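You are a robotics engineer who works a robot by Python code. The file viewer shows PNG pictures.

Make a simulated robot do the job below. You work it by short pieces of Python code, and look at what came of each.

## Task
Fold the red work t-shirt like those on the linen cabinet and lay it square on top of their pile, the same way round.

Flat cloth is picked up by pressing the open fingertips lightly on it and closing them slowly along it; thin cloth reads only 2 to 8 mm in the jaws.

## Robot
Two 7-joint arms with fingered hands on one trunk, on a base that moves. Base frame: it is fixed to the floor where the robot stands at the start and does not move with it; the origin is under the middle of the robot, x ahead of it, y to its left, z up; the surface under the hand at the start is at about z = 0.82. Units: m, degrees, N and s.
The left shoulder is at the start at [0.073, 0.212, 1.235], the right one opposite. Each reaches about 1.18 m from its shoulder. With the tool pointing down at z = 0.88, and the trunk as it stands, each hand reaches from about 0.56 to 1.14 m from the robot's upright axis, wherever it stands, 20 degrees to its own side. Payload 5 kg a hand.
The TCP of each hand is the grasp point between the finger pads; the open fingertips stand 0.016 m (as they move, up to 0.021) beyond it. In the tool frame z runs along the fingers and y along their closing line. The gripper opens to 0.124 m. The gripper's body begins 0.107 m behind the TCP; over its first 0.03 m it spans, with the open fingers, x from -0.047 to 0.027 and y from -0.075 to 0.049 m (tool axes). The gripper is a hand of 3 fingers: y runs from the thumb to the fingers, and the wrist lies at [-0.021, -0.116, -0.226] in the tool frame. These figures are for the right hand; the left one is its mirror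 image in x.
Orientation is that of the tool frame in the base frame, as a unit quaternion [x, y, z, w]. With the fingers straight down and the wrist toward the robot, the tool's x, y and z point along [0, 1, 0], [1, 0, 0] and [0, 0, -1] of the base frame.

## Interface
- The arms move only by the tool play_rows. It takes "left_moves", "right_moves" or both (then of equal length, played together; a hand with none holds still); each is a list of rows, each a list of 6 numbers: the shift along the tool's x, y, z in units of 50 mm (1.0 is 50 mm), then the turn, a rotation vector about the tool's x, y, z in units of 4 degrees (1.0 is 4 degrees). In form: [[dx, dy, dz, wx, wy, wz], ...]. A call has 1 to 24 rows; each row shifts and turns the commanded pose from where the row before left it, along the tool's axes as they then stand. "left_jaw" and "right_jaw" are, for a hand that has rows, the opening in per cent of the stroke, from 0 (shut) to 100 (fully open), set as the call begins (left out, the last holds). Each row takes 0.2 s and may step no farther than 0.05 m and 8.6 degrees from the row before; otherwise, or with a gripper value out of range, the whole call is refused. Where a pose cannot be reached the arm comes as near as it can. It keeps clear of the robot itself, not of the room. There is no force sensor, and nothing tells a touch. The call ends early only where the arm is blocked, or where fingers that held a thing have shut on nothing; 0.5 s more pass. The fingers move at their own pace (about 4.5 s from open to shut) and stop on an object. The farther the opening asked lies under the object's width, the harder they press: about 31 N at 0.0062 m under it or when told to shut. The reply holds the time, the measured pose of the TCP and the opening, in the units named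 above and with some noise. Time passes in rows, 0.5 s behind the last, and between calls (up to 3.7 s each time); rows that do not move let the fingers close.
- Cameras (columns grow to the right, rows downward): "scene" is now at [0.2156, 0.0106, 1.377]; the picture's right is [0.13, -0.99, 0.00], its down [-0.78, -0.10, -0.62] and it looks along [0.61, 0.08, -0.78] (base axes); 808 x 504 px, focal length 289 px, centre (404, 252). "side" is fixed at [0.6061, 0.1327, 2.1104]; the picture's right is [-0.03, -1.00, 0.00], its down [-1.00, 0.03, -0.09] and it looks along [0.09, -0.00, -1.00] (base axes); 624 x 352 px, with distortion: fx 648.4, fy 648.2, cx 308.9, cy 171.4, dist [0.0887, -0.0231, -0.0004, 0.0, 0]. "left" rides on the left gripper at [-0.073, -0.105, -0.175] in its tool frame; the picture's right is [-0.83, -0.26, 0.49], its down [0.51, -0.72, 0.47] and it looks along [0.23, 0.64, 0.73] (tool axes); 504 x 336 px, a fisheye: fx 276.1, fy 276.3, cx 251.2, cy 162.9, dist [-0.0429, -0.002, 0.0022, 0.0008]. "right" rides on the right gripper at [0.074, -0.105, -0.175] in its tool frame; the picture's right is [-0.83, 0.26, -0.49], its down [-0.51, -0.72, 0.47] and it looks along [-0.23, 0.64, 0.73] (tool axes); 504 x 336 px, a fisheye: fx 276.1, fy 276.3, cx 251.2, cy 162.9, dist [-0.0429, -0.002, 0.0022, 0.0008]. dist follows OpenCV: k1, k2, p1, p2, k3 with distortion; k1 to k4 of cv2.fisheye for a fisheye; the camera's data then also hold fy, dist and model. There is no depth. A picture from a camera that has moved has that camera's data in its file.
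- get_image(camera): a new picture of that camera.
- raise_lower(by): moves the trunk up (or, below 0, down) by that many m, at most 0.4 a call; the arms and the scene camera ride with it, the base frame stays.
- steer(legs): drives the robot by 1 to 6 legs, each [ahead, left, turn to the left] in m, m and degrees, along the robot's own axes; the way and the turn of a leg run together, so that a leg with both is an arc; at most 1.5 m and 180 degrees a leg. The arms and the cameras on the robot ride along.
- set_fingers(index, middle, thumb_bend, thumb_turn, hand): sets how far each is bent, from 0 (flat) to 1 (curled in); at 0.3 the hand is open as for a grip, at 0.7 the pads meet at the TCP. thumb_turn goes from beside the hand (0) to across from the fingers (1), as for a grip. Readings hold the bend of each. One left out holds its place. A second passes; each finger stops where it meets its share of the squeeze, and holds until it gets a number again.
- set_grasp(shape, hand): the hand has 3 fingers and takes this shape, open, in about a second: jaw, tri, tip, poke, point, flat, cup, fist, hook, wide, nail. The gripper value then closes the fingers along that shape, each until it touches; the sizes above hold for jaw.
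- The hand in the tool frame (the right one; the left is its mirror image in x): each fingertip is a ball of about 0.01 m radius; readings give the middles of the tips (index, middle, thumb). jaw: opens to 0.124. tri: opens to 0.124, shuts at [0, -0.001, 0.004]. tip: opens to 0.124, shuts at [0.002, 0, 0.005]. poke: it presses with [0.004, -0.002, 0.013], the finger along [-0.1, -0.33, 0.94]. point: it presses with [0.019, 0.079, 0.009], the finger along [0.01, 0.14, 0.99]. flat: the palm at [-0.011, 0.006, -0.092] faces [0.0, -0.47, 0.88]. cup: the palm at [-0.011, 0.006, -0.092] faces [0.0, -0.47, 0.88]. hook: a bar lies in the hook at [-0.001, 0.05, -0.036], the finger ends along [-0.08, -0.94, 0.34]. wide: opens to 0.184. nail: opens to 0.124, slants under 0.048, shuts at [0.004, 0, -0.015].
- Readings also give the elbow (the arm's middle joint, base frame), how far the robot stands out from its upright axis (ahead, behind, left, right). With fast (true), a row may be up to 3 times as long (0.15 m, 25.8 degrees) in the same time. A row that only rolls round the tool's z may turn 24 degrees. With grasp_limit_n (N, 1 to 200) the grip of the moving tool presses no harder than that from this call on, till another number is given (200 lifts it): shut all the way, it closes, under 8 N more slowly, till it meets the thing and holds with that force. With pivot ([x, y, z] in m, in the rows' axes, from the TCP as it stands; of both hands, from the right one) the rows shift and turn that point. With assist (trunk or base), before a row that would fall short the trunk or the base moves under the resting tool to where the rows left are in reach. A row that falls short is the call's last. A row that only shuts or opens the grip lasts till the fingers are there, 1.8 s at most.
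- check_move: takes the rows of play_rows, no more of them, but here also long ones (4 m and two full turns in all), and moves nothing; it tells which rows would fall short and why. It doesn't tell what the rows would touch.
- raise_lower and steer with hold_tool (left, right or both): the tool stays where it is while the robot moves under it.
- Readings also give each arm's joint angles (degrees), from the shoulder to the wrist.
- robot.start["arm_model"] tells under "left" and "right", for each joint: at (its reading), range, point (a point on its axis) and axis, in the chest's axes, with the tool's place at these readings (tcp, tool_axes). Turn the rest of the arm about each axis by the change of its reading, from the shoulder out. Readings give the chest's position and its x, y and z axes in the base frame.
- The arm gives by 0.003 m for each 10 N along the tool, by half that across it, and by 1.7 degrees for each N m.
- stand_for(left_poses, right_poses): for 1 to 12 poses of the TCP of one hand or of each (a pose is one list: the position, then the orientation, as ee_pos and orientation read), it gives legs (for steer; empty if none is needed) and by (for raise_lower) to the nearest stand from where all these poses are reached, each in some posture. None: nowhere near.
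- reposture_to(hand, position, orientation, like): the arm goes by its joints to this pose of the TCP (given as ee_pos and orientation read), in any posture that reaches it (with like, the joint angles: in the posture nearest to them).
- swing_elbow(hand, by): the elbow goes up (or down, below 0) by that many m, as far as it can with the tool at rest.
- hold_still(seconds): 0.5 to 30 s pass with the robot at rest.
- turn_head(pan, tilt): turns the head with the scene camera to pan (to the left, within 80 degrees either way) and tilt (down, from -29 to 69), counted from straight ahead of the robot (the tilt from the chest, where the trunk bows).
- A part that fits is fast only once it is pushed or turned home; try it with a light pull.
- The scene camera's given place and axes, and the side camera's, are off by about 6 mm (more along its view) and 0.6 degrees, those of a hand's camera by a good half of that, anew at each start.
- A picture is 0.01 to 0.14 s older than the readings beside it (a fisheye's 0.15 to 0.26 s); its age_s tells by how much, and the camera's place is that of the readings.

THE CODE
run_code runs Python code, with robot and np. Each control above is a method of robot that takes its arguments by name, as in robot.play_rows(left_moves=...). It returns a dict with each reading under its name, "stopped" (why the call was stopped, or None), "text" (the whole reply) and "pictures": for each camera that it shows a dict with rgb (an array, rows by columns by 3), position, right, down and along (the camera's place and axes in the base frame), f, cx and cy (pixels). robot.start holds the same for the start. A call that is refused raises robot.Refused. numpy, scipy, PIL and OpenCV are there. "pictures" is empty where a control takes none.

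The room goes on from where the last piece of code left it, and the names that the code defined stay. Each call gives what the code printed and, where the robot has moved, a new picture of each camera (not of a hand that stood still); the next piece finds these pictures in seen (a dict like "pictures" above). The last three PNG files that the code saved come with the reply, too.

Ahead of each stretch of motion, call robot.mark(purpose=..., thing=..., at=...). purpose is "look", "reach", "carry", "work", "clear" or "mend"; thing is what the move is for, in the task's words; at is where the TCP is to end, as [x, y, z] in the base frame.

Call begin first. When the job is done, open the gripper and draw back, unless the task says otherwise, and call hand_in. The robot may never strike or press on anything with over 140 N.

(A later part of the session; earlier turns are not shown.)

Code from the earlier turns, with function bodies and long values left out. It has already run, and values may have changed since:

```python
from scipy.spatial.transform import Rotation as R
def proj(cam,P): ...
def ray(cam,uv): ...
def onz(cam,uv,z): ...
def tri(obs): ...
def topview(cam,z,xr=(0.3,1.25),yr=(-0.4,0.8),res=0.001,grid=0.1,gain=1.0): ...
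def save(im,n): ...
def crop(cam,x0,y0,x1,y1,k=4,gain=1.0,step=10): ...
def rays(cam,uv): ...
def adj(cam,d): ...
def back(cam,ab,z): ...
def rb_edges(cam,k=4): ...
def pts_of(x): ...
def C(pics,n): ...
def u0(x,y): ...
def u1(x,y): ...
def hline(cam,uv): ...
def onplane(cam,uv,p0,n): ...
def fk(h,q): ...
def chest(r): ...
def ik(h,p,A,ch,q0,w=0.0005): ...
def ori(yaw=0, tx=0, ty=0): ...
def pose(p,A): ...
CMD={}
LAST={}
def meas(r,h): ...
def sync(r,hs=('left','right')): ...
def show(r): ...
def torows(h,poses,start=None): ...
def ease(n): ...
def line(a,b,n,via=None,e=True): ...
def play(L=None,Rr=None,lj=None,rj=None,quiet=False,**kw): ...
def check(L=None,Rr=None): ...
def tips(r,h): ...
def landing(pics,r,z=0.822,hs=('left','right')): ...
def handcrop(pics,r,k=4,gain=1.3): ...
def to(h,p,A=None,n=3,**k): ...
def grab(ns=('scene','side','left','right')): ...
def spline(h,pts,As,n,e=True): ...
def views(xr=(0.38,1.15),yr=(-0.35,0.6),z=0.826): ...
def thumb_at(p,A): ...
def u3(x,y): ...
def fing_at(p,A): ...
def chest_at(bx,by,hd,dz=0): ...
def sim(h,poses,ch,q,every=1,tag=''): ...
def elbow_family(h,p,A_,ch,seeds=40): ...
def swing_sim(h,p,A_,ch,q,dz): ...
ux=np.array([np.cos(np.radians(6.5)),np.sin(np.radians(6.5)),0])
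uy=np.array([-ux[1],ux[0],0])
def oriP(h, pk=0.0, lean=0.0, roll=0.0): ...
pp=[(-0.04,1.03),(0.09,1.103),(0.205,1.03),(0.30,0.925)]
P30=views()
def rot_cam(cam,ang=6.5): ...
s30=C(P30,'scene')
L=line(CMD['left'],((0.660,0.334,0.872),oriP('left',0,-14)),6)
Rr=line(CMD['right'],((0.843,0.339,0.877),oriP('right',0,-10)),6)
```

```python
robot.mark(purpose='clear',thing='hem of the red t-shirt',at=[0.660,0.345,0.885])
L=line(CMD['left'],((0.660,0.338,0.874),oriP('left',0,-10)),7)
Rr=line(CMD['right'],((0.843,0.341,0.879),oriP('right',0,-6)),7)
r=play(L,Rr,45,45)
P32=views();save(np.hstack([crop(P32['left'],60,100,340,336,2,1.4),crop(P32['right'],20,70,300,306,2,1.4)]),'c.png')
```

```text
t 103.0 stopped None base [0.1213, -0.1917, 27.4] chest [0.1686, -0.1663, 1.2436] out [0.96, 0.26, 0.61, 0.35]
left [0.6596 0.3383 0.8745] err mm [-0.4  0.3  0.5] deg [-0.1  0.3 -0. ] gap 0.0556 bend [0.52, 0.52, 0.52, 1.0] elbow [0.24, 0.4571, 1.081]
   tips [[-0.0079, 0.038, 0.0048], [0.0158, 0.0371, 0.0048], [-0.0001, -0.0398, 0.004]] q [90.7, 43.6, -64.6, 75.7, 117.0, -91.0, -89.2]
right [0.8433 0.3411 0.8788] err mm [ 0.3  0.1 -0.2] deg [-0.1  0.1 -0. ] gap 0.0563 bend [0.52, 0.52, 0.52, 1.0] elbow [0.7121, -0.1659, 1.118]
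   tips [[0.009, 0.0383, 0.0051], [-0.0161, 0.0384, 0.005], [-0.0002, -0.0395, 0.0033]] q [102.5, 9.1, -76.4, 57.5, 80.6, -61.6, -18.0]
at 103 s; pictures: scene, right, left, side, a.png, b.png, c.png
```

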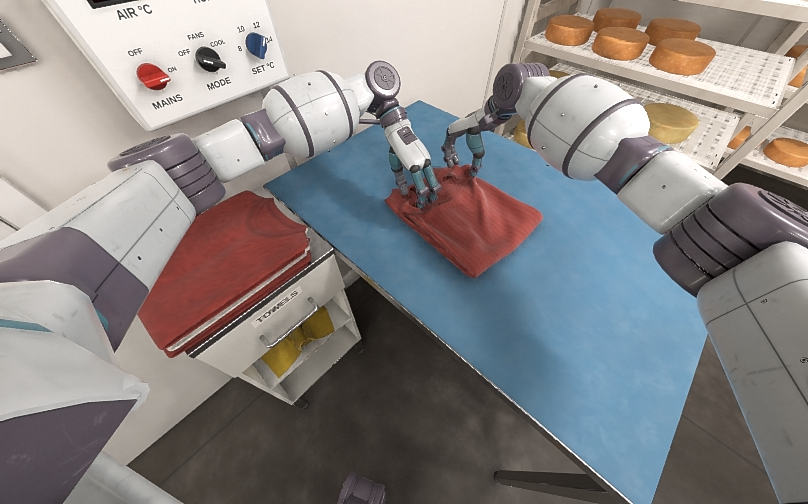

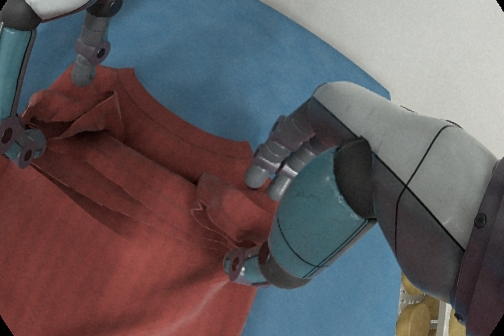

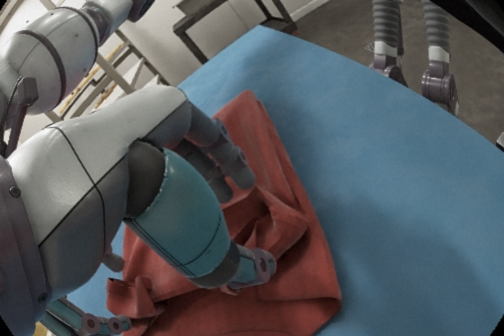

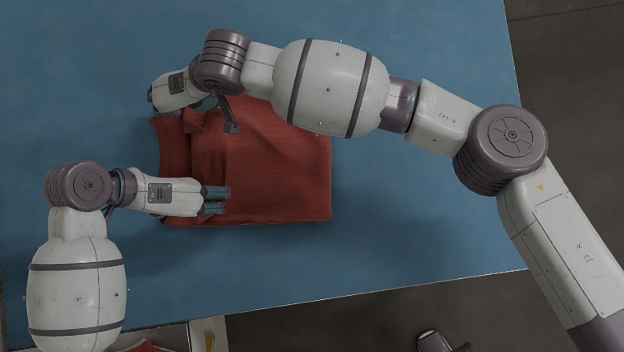

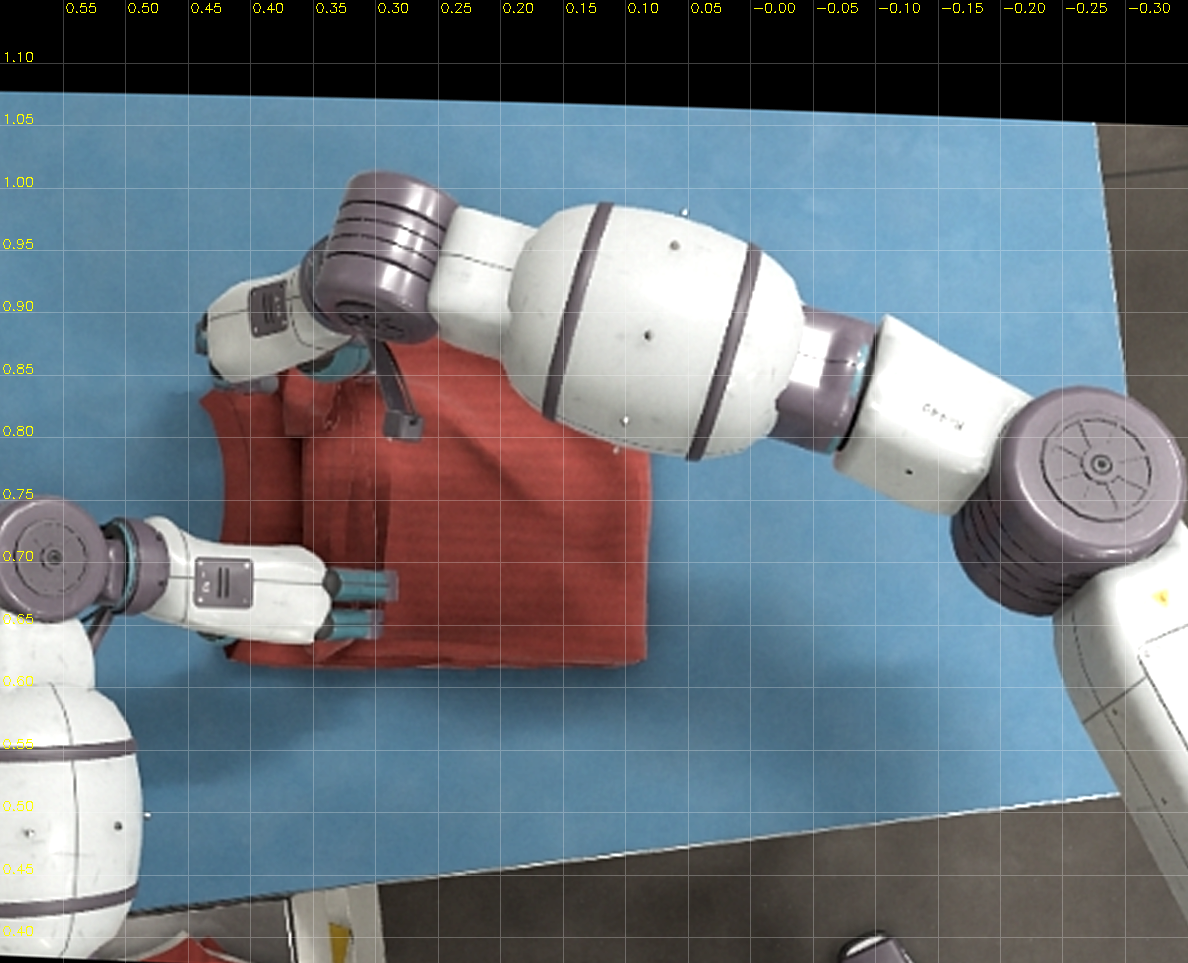

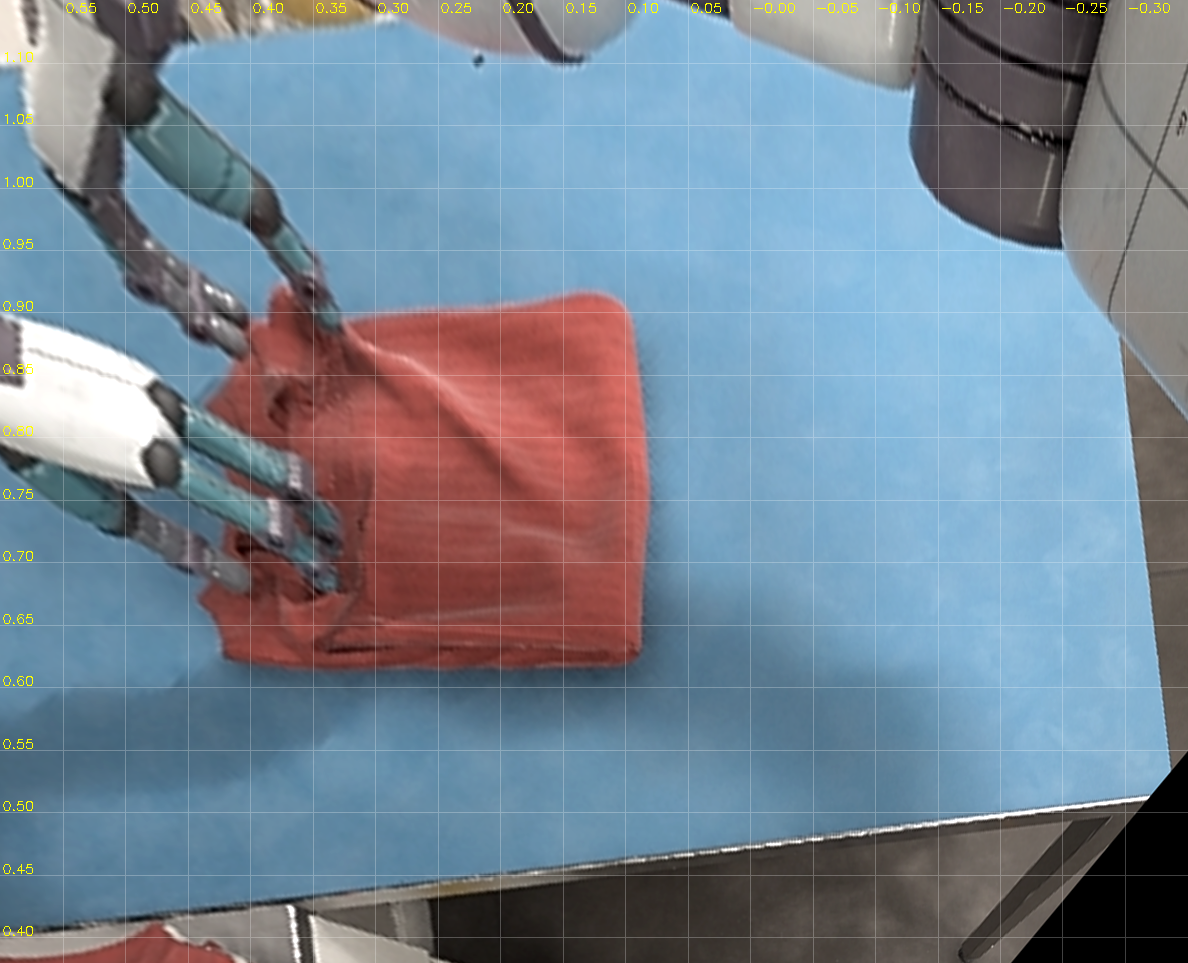

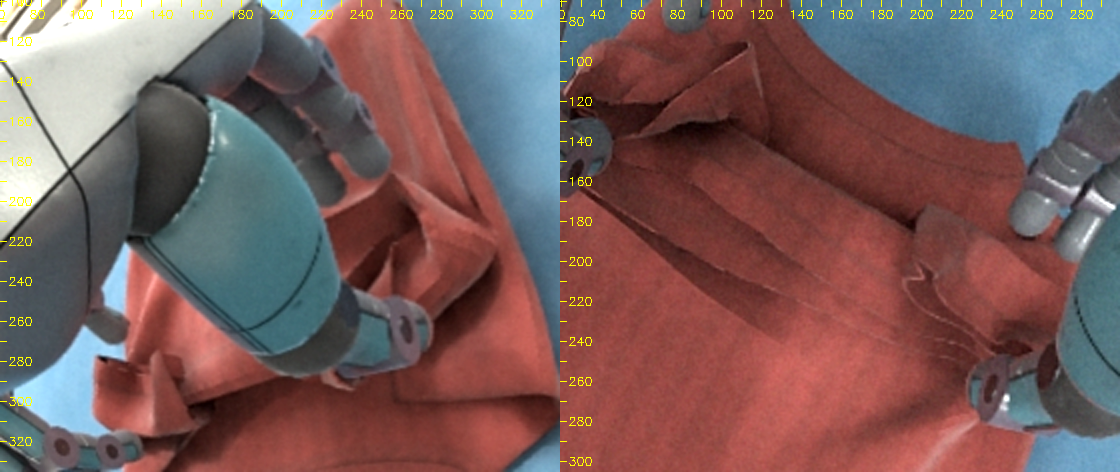

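```python
def uv2xy(u,v): return (u*ux+v*uy)[:2]
HW=0.0875
def pair(c,pk,lean=(0,0),roll=(20,20),dz=(0,0.006),hw=HW):
    n=np.array([np.cos(np.radians(pk)),np.sin(np.radians(pk)),0]);c=np.array(c,float)
    return (c-hw*n+[0,0,dz[0]],oriP('left',pk,lean[0],roll[0])),(c+hw*n+[0,0,dz[1]],oriP('right',pk,lean[1],roll[1]))
keys=[((0.7475,0.11,0.838),0,(0,6),(20,20)),((0.75,0.18,0.96),0,(0,0),(20,20)),((0.75,0.28,1.09),0,(0,0),(20,20)),((0.76,0.38,1.2),10,(0,0),(22,22)),((0.80,0.42,1.22),40,(0,0),(25,25)),((0.83,0.45,1.22),68,(0,0),(28,28)),
 ((0.74,0.50,1.13),76,(0,0),(30,30)),((0.62,0.53,1.0),86,(0,0),(30,30)),((*uv2xy(0.55,0.47),0.94),96.5,(0,0),(30,30)),((*uv2xy(0.4,0.47),0.93),96.5,(0,0),(30,30)),((*uv2xy(0.25,0.47),0.92),96.5,(0,0),(30,30)),((*uv2xy(0.1,0.47),0.89),96.5,(0,0),(30,30))]
def segd(a,b,c,d):
    t=np.linspace(0,1,12)[:,None];P=a+(b-a)*t;Q=c+(d-c)*t
    return np.linalg.norm(P[:,None]-Q[None],axis=2).min()
def trial(st,verbose=True):
    r=LAST['r'];b0=np.array(r['robot x, y, heading']);qL,qR=r['left_joint angles'],r['right_joint angles']
    a,b=pair((0.7475,0.11,0.93),0,(0,6))
    for t in (0,0.33,0.66,1):
        ch2=chest_at(*(b0+(np.array(st)-b0)*t));qL=ik('left',*a,ch2,qL)[0];qR=ik('right',*b,ch2,qR)[0]
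    for k in keys:
        a,b=pair(*k);qL,eL,pL=ik('left',*a,ch2,qL);qR,eR,pR=ik('right',*b,ch2,qR)
        print(np.round(k[0],2),'L',qL.round(0),round(eL,3),pL[3].round(2),'| R',qR.round(0),round(eR,3),pR[3].round(2),'wv %.2f'%(pR[5]@uy),'d %.2f'%segd(pL[3],pL[5],pR[3],pR[5]))
np.set_printoptions(linewidth=220,suppress=True)
for st in [(0.19,-0.25,62),(0.19,-0.27,72)]:
    print(st);trial(st)
```

```text
(0.19, -0.25, 62)
[0.75 0.11 0.84] L [ 90.  13. -78.  96.  95. -70. -84.] 0.0 [0.17 0.32 1.02] | R [ 81.  84. -78. 126.  30. -42.  35.] 0.0 [ 0.86 -0.44  1.19] wv -0.12 d 0.31
[0.75 0.18 0.96] L [ 98.  14. -71.  93. 104. -79. -85.] 0.0 [0.18 0.35 1.09] | R [ 95.  75. -71. 122.  53. -61.  19.] 0.0 [ 0.88 -0.37  1.19] wv -0.02 d 0.29
[0.75 0.28 1.09] L [107.  13. -65.  81. 113. -90. -90.] 0.0 [0.19 0.36 1.17] | R [107.  62. -66. 110.  62. -75.  13.] 0.0 [ 0.89 -0.25  1.2 ] wv 0.07 d 0.29
[0.76 0.38 1.2 ] L [116.  12. -62.  68. 114. -92. -88.] 0.0 [0.2  0.37 1.24] | R [116.  47. -65.  89.  68. -77.  -6.] 0.0 [ 0.86 -0.13  1.24] wv 0.18 d 0.29
[0.8  0.42 1.22] L [119.  13. -66.  75. 100. -72. -58.] 0.0 [0.19 0.37 1.26] | R [117.  38. -61.  67.  87. -74. -50.] 0.0 [ 0.83 -0.06  1.25] wv 0.24 d 0.29
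[0.83 0.45 1.22] L [125.   8. -76.  75.  80. -63. -23.] 0.0 [0.23 0.35 1.3 ] | R [121.  25. -57.  38.  99. -84. -91.] 0.0 [0.77 0.03 1.28] wv 0.30 d 0.23
[0.74 0.5  1.13] L [120.  19. -81.  89.  69. -59. -11.] 0.0 [0.15 0.38 1.26] | R [113.  21. -57.  45.  99. -78. -93.] 0.0 [0.75 0.05 1.22] wv 0.37 d 0.24
[0.62 0.53 1.  ] L [112.  31. -86. 102.  53. -57.   4.] 0.0 [0.05 0.39 1.19] | R [104.  15. -59.  50.  99. -72. -98.] 0.0 [0.71 0.08 1.14] wv 0.43 d 0.23
[0.49 0.53 0.94] L [106.  41. -88. 114.  41. -62.  17.] 0.0 [-0.04  0.38  1.16] | R [ 99.   9. -62.  55.  98. -70. -99.] 0.0 [0.67 0.1  1.1 ] wv 0.46 d 0.23
[0.34 0.51 0.93] L [104.  60. -88. 128.  40. -57.  15.] 0.0 [-0.19  0.33  1.17] | R [ 97.   5. -67.  66.  91. -63. -84.] 0.0 [0.63 0.11 1.08] wv 0.46 d 0.27
[0.2  0.5  0.92] L [102.  82. -90. 137.  42. -46.   7.] 0.0 [-0.33  0.22  1.21] | R [ 97.  -4. -72.  69.  84. -57. -72.] 0.0 [0.56 0.14 1.08] wv 0.46 d 0.29
[0.05 0.48 0.89] L [ 96. 102. -94. 137.  49. -27. -10.] 0.0 [-0.41  0.08  1.25] | R [ 95. -16. -78.  64.  77. -52. -64.] 0.0 [0.47 0.16 1.07] wv 0.46 d 0.29
(0.19, -0.27, 72)
[0.75 0.11 0.84] L [ 91.   2. -80.  87.  97. -74. -90.] 0.0 [0.16 0.27 1.02] | R [ 82.  95. -84. 127.  24. -38.  46.] 0.0 [ 0.87 -0.42  1.24] wv -0.12 d 0.31
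[0.75 0.18 0.96] L [ 99.   2. -73.  83. 105. -82. -91.] 0.0 [0.17 0.29 1.09] | R [ 91.  88. -70. 124.  54. -57.  22.] 0.0 [ 0.88 -0.37  1.22] wv -0.02 d 0.29
[0.75 0.28 1.09] L [109.  -0. -67.  69. 113. -93. -97.] 0.0 [0.19 0.31 1.18] | R [102.  74. -62. 113.  63. -74.  14.] 0.0 [ 0.89 -0.25  1.21] wv 0.07 d 0.29
[0.76 0.38 1.2 ] L [119.  -3. -63.  53. 114. -95. -96.] 0.0 [0.21 0.3  1.26] | R [113.  58. -59.  92.  67. -79.  -5.] 0.0 [ 0.87 -0.12  1.23] wv 0.18 d 0.29
[0.8  0.42 1.22] L [121.  -1. -67.  63. 103. -73. -66.] 0.0 [0.2  0.3  1.27] | R [115.  49. -57.  71.  85. -75. -48.] 0.0 [ 0.84 -0.05  1.24] wv 0.24 d 0.29
[0.83 0.45 1.22] L [126.  -6. -77.  63.  85. -60. -32.] 0.0 [0.23 0.28 1.31] | R [118.  38. -54.  45.  97. -85. -87.] 0.0 [0.79 0.03 1.26] wv 0.30 d 0.24
[0.74 0.5  1.13] L [122.   6. -83.  78.  74. -55. -19.] 0.0 [0.15 0.32 1.27] | R [110.  34. -54.  52.  98. -78. -90.] 0.0 [0.77 0.05 1.2 ] wv 0.37 d 0.24
[0.62 0.53 1.  ] L [115.  18. -90.  93.  58. -52.  -1.] 0.0 [0.05 0.34 1.21] | R [101.  27. -56.  56.  98. -72. -94.] 0.0 [0.73 0.08 1.13] wv 0.43 d 0.24
[0.49 0.53 0.94] L [110.  29. -92. 105.  45. -57.  14.] 0.0 [-0.04  0.34  1.18] | R [ 97.  21. -59.  61.  97. -70. -96.] 0.0 [0.68 0.1  1.09] wv 0.46 d 0.24
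[0.34 0.51 0.93] L [109.  47. -93. 120.  43. -53.  12.] 0.0 [-0.19  0.3   1.18] | R [ 96.  16. -63.  71.  90. -63. -82.] 0.0 [0.65 0.12 1.07] wv 0.46 d 0.28
[0.2  0.5  0.92] L [108.  67. -95. 129.  46. -45.   4.] 0.0 [-0.33  0.2   1.2 ] | R [ 96.   7. -69.  73.  82. -57. -69.] 0.0 [0.58 0.15 1.07] wv 0.46 d 0.29
[0.05 0.48 0.89] L [ 107.   86. -100.  131.   55.  -32.  -15.] 0.0 [-0.42  0.07  1.22] | R [ 95.  -5. -74.  68.  74. -52. -60.] 0.0 [0.48 0.18 1.06] wv 0.46 d 0.29
at 103 s; pictures: none, as the robot has not moved
```

```python
robot.mark(purpose='reach',thing='crease of the folded red t-shirt',at=[0.66,0.106,0.925])
a,b=pair((0.7475,0.11,0.925),0,(0,6))
L=spline('left',[(0.66,0.335,0.925),(0.66,0.23,0.95),a[0]],[oriP('left',0,-8,3),oriP('left',0,-4,11),a[1]],12)
Rr=spline('right',[(0.843,0.338,0.93),(0.84,0.23,0.955),b[0]],[oriP('right',0,-4,3),oriP('right',0,1,11),b[1]],12)
check(L,Rr)
r=play(L,Rr,48,48)
P33=views()
r=robot.steer(legs=[[0.029,-0.092,39]],hold_tool='both') if False else None
```

```text
every row is in reach
left fingertips at the last pose, as now bent (base frame): [[0.654, 0.072, 0.918], [0.677, 0.073, 0.926], [0.661, 0.149, 0.921]]
right fingertips at the last pose, as now bent (base frame): [[0.829, 0.149, 0.927], [0.852, 0.148, 0.936], [0.837, 0.072, 0.923]]
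t 106.4 stopped None base [0.1214, -0.1918, 27.4] chest [0.1687, -0.1663, 1.2432] out [0.83, 0.26, 0.61, 0.62]
left [0.6603 0.1099 0.9254] err mm [ 0.3 -0.1  0.4] deg [-0.1 -0.1 -0. ] gap 0.0584 bend [0.51, 0.51, 0.51, 1.0] elbow [0.232, 0.4579, 1.0741]
   tips [[-0.008, 0.0392, 0.0051], [0.0164, 0.0392, 0.0051], [-0.001, -0.0394, 0.0045]] q [89.3, 44.4, -66.4, 114.3, 93.8, -64.4, -63.2]
right [0.8351 0.1097 0.9311] err mm [ 0.1 -0.3  0.1] deg [-0.1  0.1  0.1] gap 0.0592 bend [0.51, 0.51, 0.51, 1.0] elbow [0.732, -0.468, 1.118]
   tips [[0.0083, 0.0394, 0.0053], [-0.0161, 0.0391, 0.0052], [-0.0007, -0.0407, 0.0048]] q [97.5, 45.7, -76.3, 108.5, 57.2, -50.2, -0.9]
at 106 s; pictures: scene, right, left, side, a.png, b.png
```

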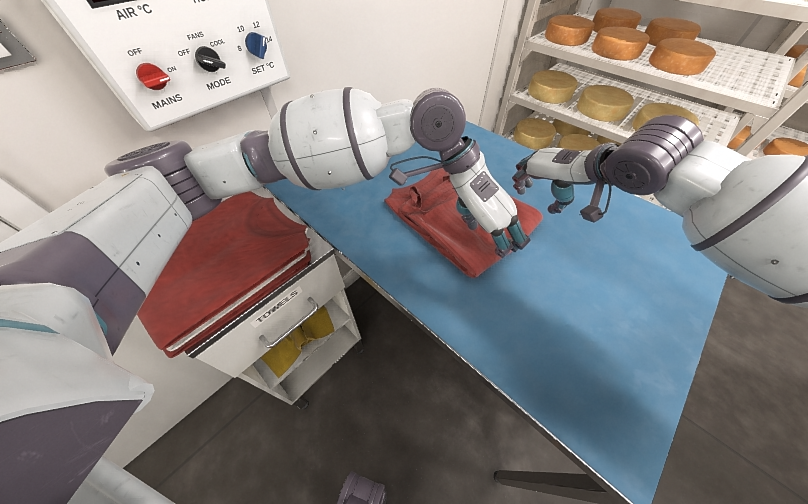

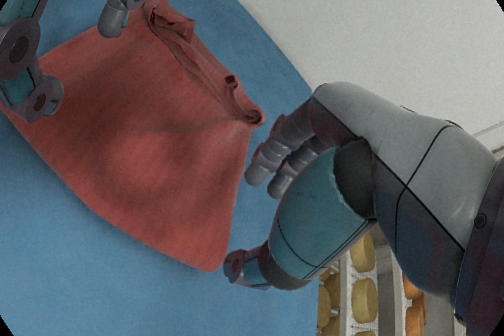

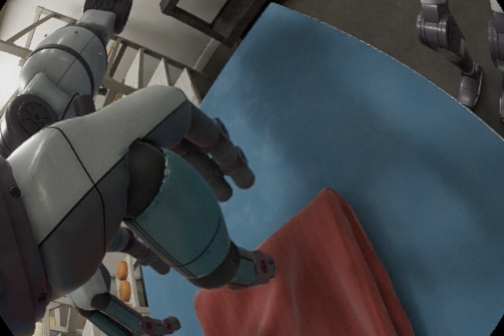

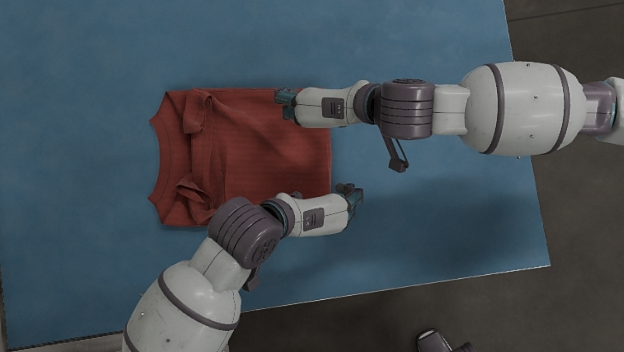

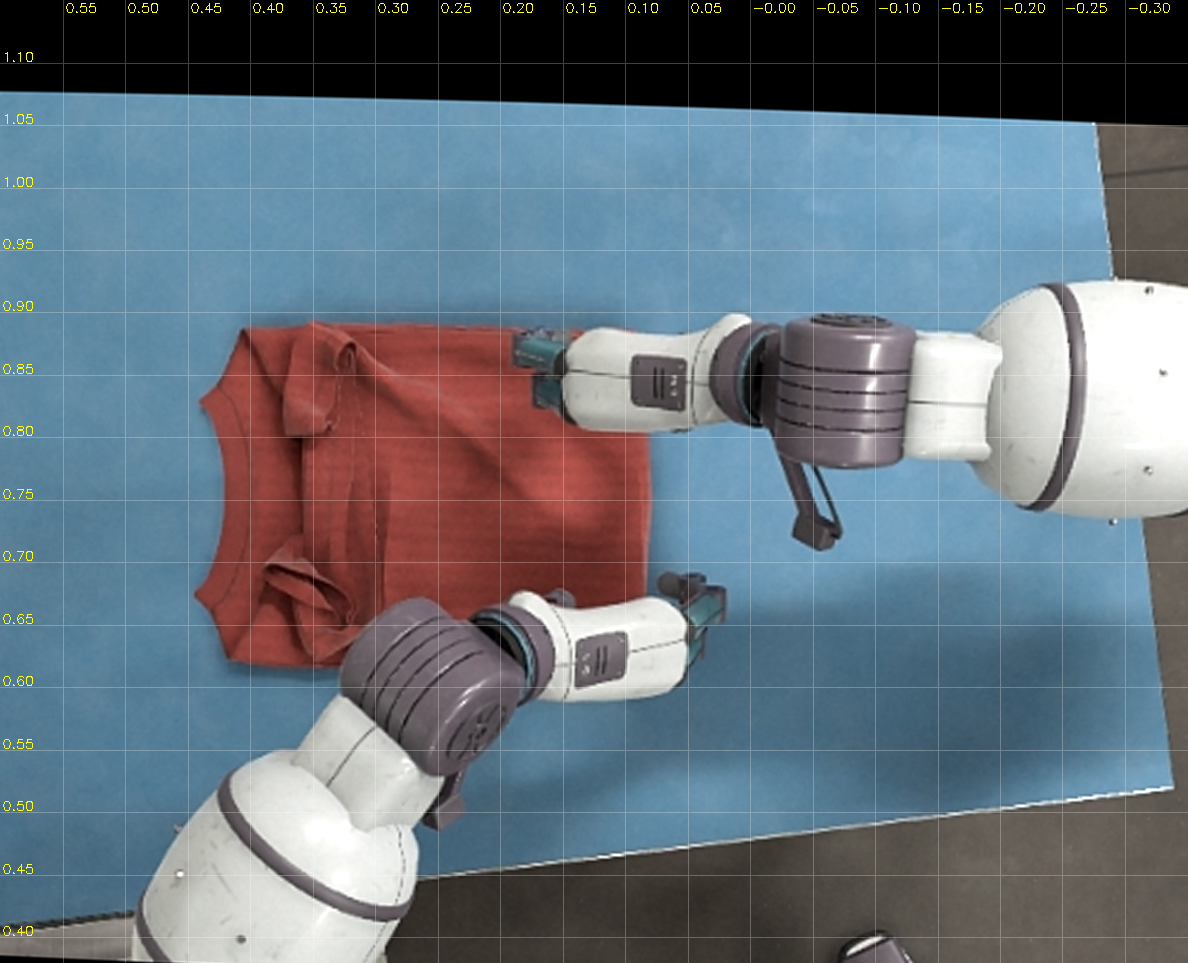

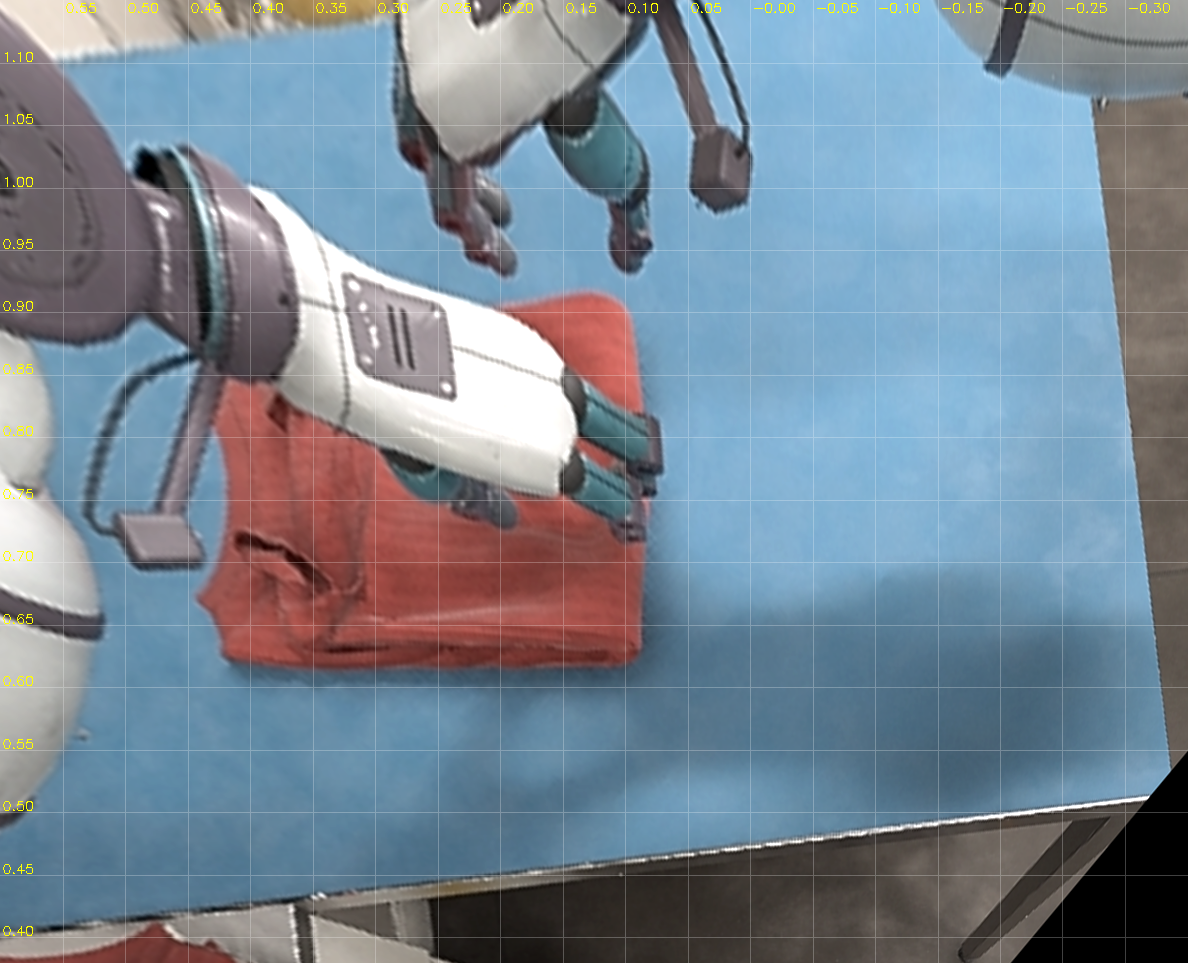

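```python
robot.mark(purpose='reach',thing='crease of the folded red t-shirt',at=[0.66,0.11,0.925])
r=robot.steer(legs=[[-0.003,-0.097,39.5]],hold_tool='both');print(r['stopped']);show(r);sync(r)
r=robot.turn_head(pan=-5,tilt=50);sync(r)
P34=grab()
a=landing(P34,r,0.835,('left',));b=landing(P34,r,0.842,('right',))
save(np.hstack([a,b]),'b.png')
```

```text
None
t 112.5 stopped None base [0.1908, -0.2584, 67.5] chest [0.209, -0.2066, 1.2436] out [0.69, 0.26, 0.3, 0.77]
left [0.6595 0.1117 0.9247] err mm [-0.5  1.7 -0.3] deg [-0.1  0.2  0.5] gap 0.0584 bend [0.51, 0.51, 0.51, 1.0] elbow [0.1761, 0.309, 1.057]
   tips [[-0.008, 0.0392, 0.0051], [0.0164, 0.0392, 0.0051], [-0.001, -0.0394, 0.0045]] q [94.7, 6.3, -75.0, 94.5, 99.3, -76.0, -81.3]
right [0.8352 0.1113 0.9312] err mm [0.2 1.3 0.2] deg [ 0.2 -0.1 -0.1] gap 0.0592 bend [0.51, 0.51, 0.51, 1.0] elbow [0.8561, -0.45, 1.243]
   tips [[0.0083, 0.0394, 0.0053], [-0.0161, 0.0391, 0.0052], [-0.0007, -0.0407, 0.0048]] q [84.2, 93.9, -72.2, 130.6, 41.4, -43.8, 30.9]
at 114 s; pictures: scene, side, b.png
```

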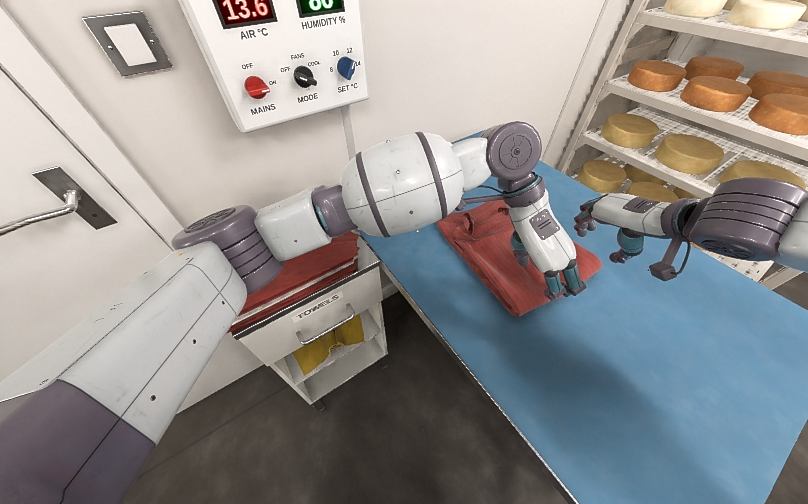

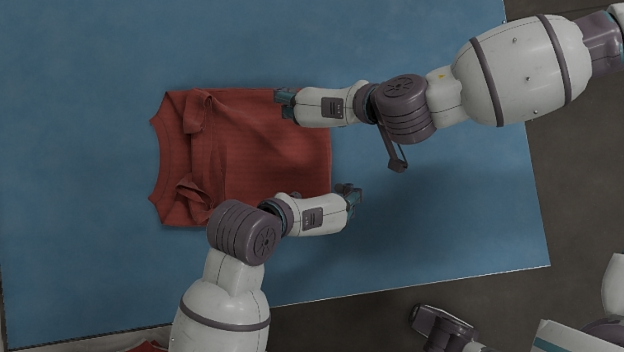

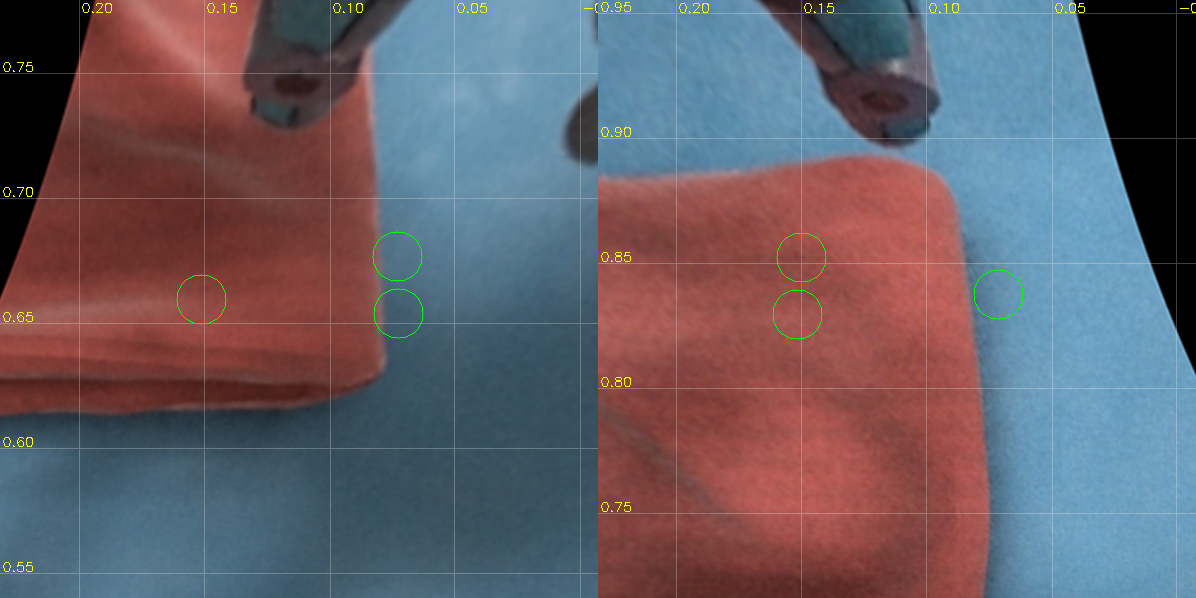

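```python
robot.mark(purpose='reach',thing='crease of the folded red t-shirt',at=[0.66,0.107,0.837])
FL=np.array([0.659,0.107]);FR=np.array([0.837,0.110])
L=line(CMD['left'],((*FL,0.837),oriP('left',0,0,20)),8);Rr=line(CMD['right'],((*FR,0.844),oriP('right',0,6,20)),8)
r=play(L,Rr)
P35=grab();save(handcrop(P35,r),'c.png')
```

```text
t 116.5 stopped None base [0.1908, -0.2584, 67.5] chest [0.2087, -0.207, 1.2441] out [0.69, 0.26, 0.3, 0.77]
left [0.6587 0.1069 0.8375] err mm [-0.3 -0.1  0.5] deg [ 0.   0.2 -0.2] gap 0.0588 bend [0.51, 0.51, 0.51, 1.0] elbow [0.1672, 0.2921, 1.0151]
   tips [[-0.008, 0.0392, 0.0051], [0.0164, 0.0392, 0.0051], [-0.001, -0.0394, 0.0045]] q [89.4, 6.5, -78.7, 91.6, 95.3, -72.9, -86.7]
right [0.8358 0.1098 0.844 ] err mm [-1.2 -0.2  0. ] deg [ 0.3 -0.1 -0.2] gap 0.0598 bend [0.51, 0.51, 0.51, 1.0] elbow [0.8641, -0.4289, 1.2201]
   tips [[0.0079, 0.0386, 0.0055], [-0.0161, 0.0391, 0.0052], [-0.0007, -0.0407, 0.0048]] q [77.7, 90.2, -77.1, 126.7, 25.8, -38.9, 41.4]
at 117 s; pictures: scene, right, left, side, c.png
```

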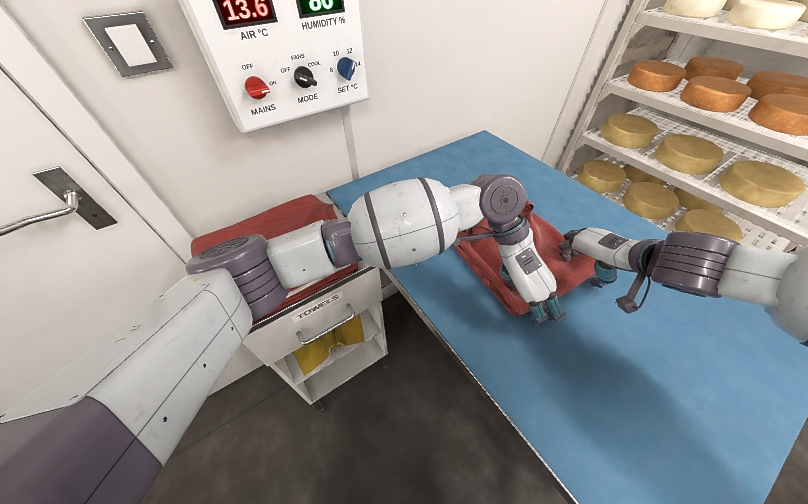

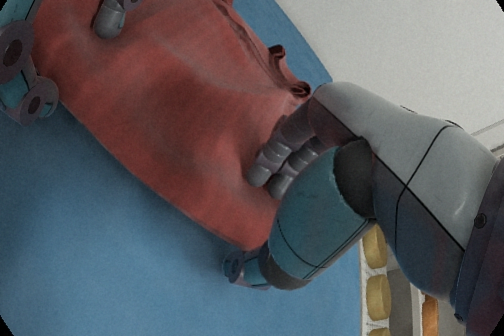

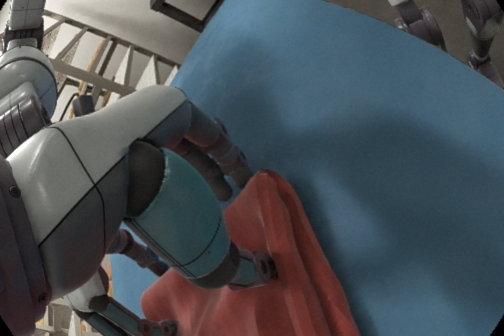

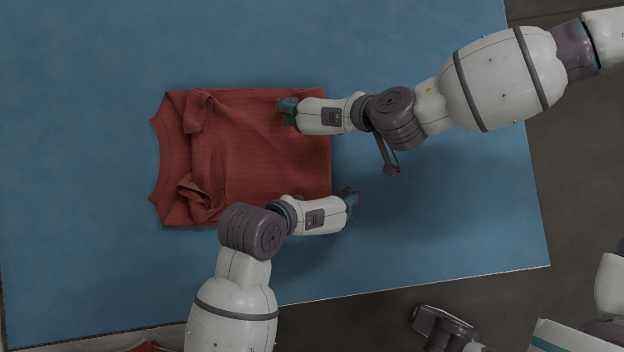

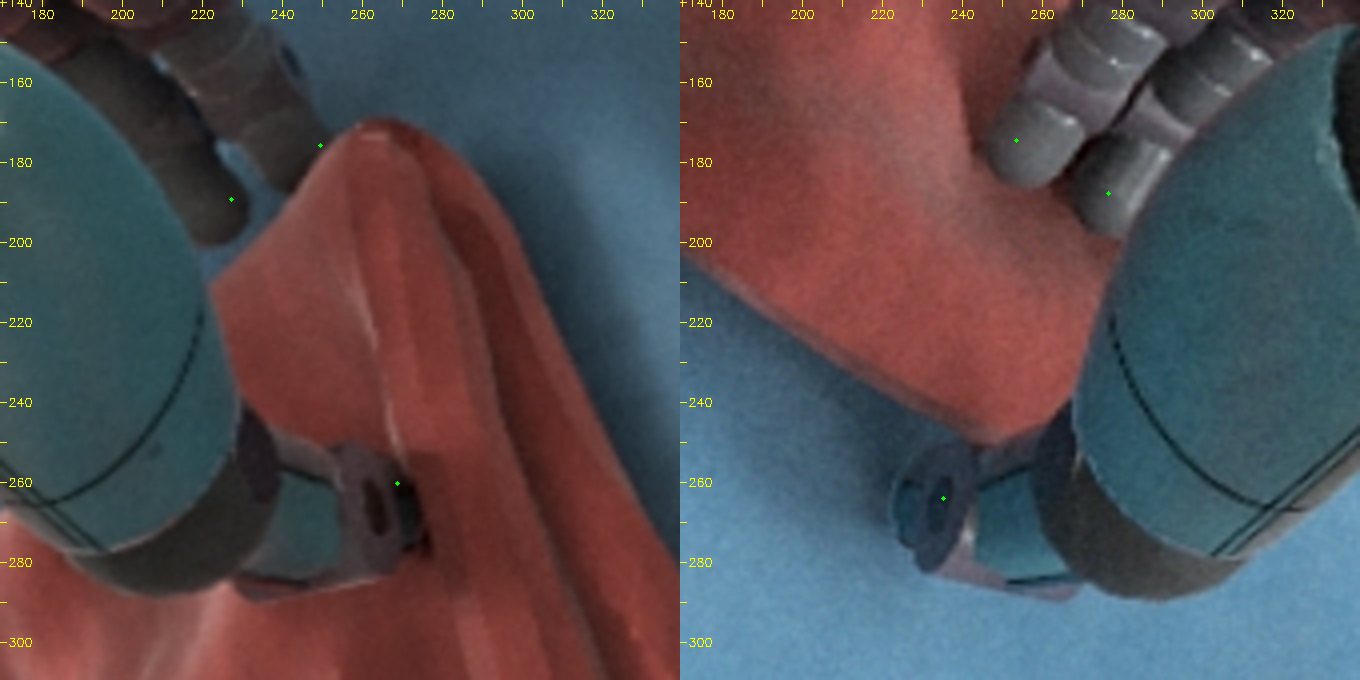

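```python
L=to('left',(*FL,0.833),n=2);Rr=to('right',(*FR,0.840),n=2)
r=play(L,Rr)
```

```text
t 121.7 stopped None base [0.1908, -0.2584, 67.5] chest [0.2079, -0.2071, 1.2443] out [0.69, 0.26, 0.3, 0.77]
left [0.658  0.1066 0.8355] err mm [-1.  -0.4  2.5] deg [ 0.3 -0.  -0.2] gap 0.0592 bend [0.51, 0.51, 0.52, 1.0] elbow [0.1669, 0.2911, 1.0139]
   tips [[-0.008, 0.0392, 0.0051], [0.0164, 0.0392, 0.0051], [0.0006, -0.0407, 0.0038]] q [89.2, 6.5, -78.9, 91.6, 95.0, -72.7, -86.8]
right [0.8355 0.1099 0.8424] err mm [-1.5 -0.1  2.4] deg [ 0.2 -0.2 -0.3] gap 0.0598 bend [0.51, 0.51, 0.5, 1.0] elbow [0.8651, -0.4269, 1.219]
   tips [[0.0079, 0.0388, 0.0031], [-0.0161, 0.0391, 0.0052], [-0.0005, -0.0412, 0.0033]] q [77.5, 90.0, -77.1, 126.5, 25.5, -39.1, 41.6]
at 122 s; pictures: scene, side
```

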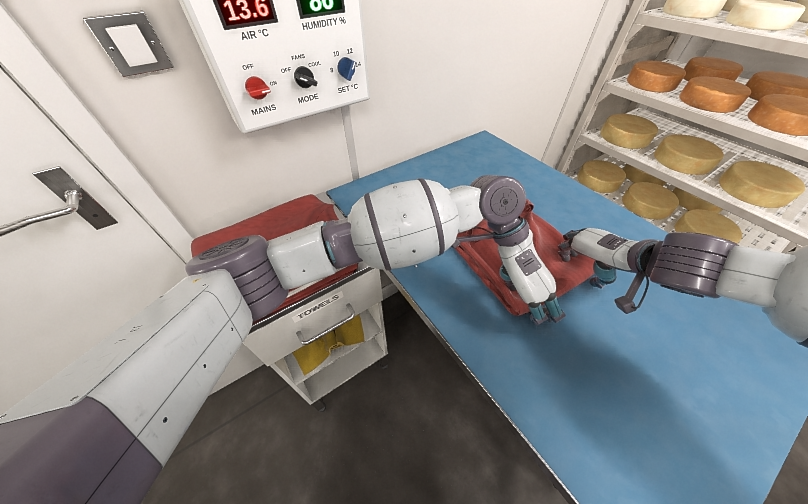

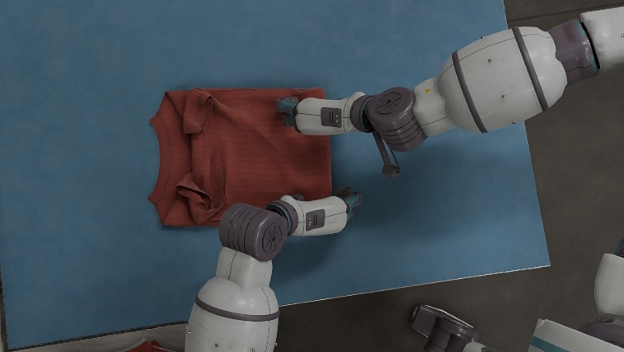

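```python
L=to('left',(*FL,0.8335),n=1);Rr=to('right',(*FR,0.841),n=1)
r=play(L*13,Rr*13,0,0)
P36=views();save(handcrop(P36,r),'c.png')
```

```text
t 127.5 stopped None base [0.1908, -0.2584, 67.5] chest [0.2081, -0.2068, 1.2442] out [0.69, 0.26, 0.3, 0.77]
left [0.6591 0.1066 0.8357] err mm [ 0.1 -0.4  2.2] deg [ 0.3  0.1 -0.2] gap 0.0 bend [0.71, 0.72, 0.6, 1.0] elbow [0.1669, 0.2911, 1.0139]
   tips [[-0.0092, -0.0016, 0.0024], [0.0159, 0.0003, 0.0039], [0.0008, -0.0255, 0.0024]] q [89.2, 6.4, -78.8, 91.5, 95.1, -72.8, -86.8]
right [0.8357 0.1104 0.8431] err mm [-1.3  0.4  2.1] deg [ 0.5 -0.2 -0.1] gap 0.0077 bend [0.63, 0.67, 0.7, 1.0] elbow [0.8639, -0.4281, 1.219]
   tips [[0.0085, 0.023, 0.0035], [-0.0157, 0.0133, 0.0068], [0.0024, -0.0047, 0.002]] q [77.5, 90.1, -77.1, 126.6, 25.2, -38.7, 41.8]
at 128 s; pictures: scene, right, left, side, a.png, b.png, c.png
```

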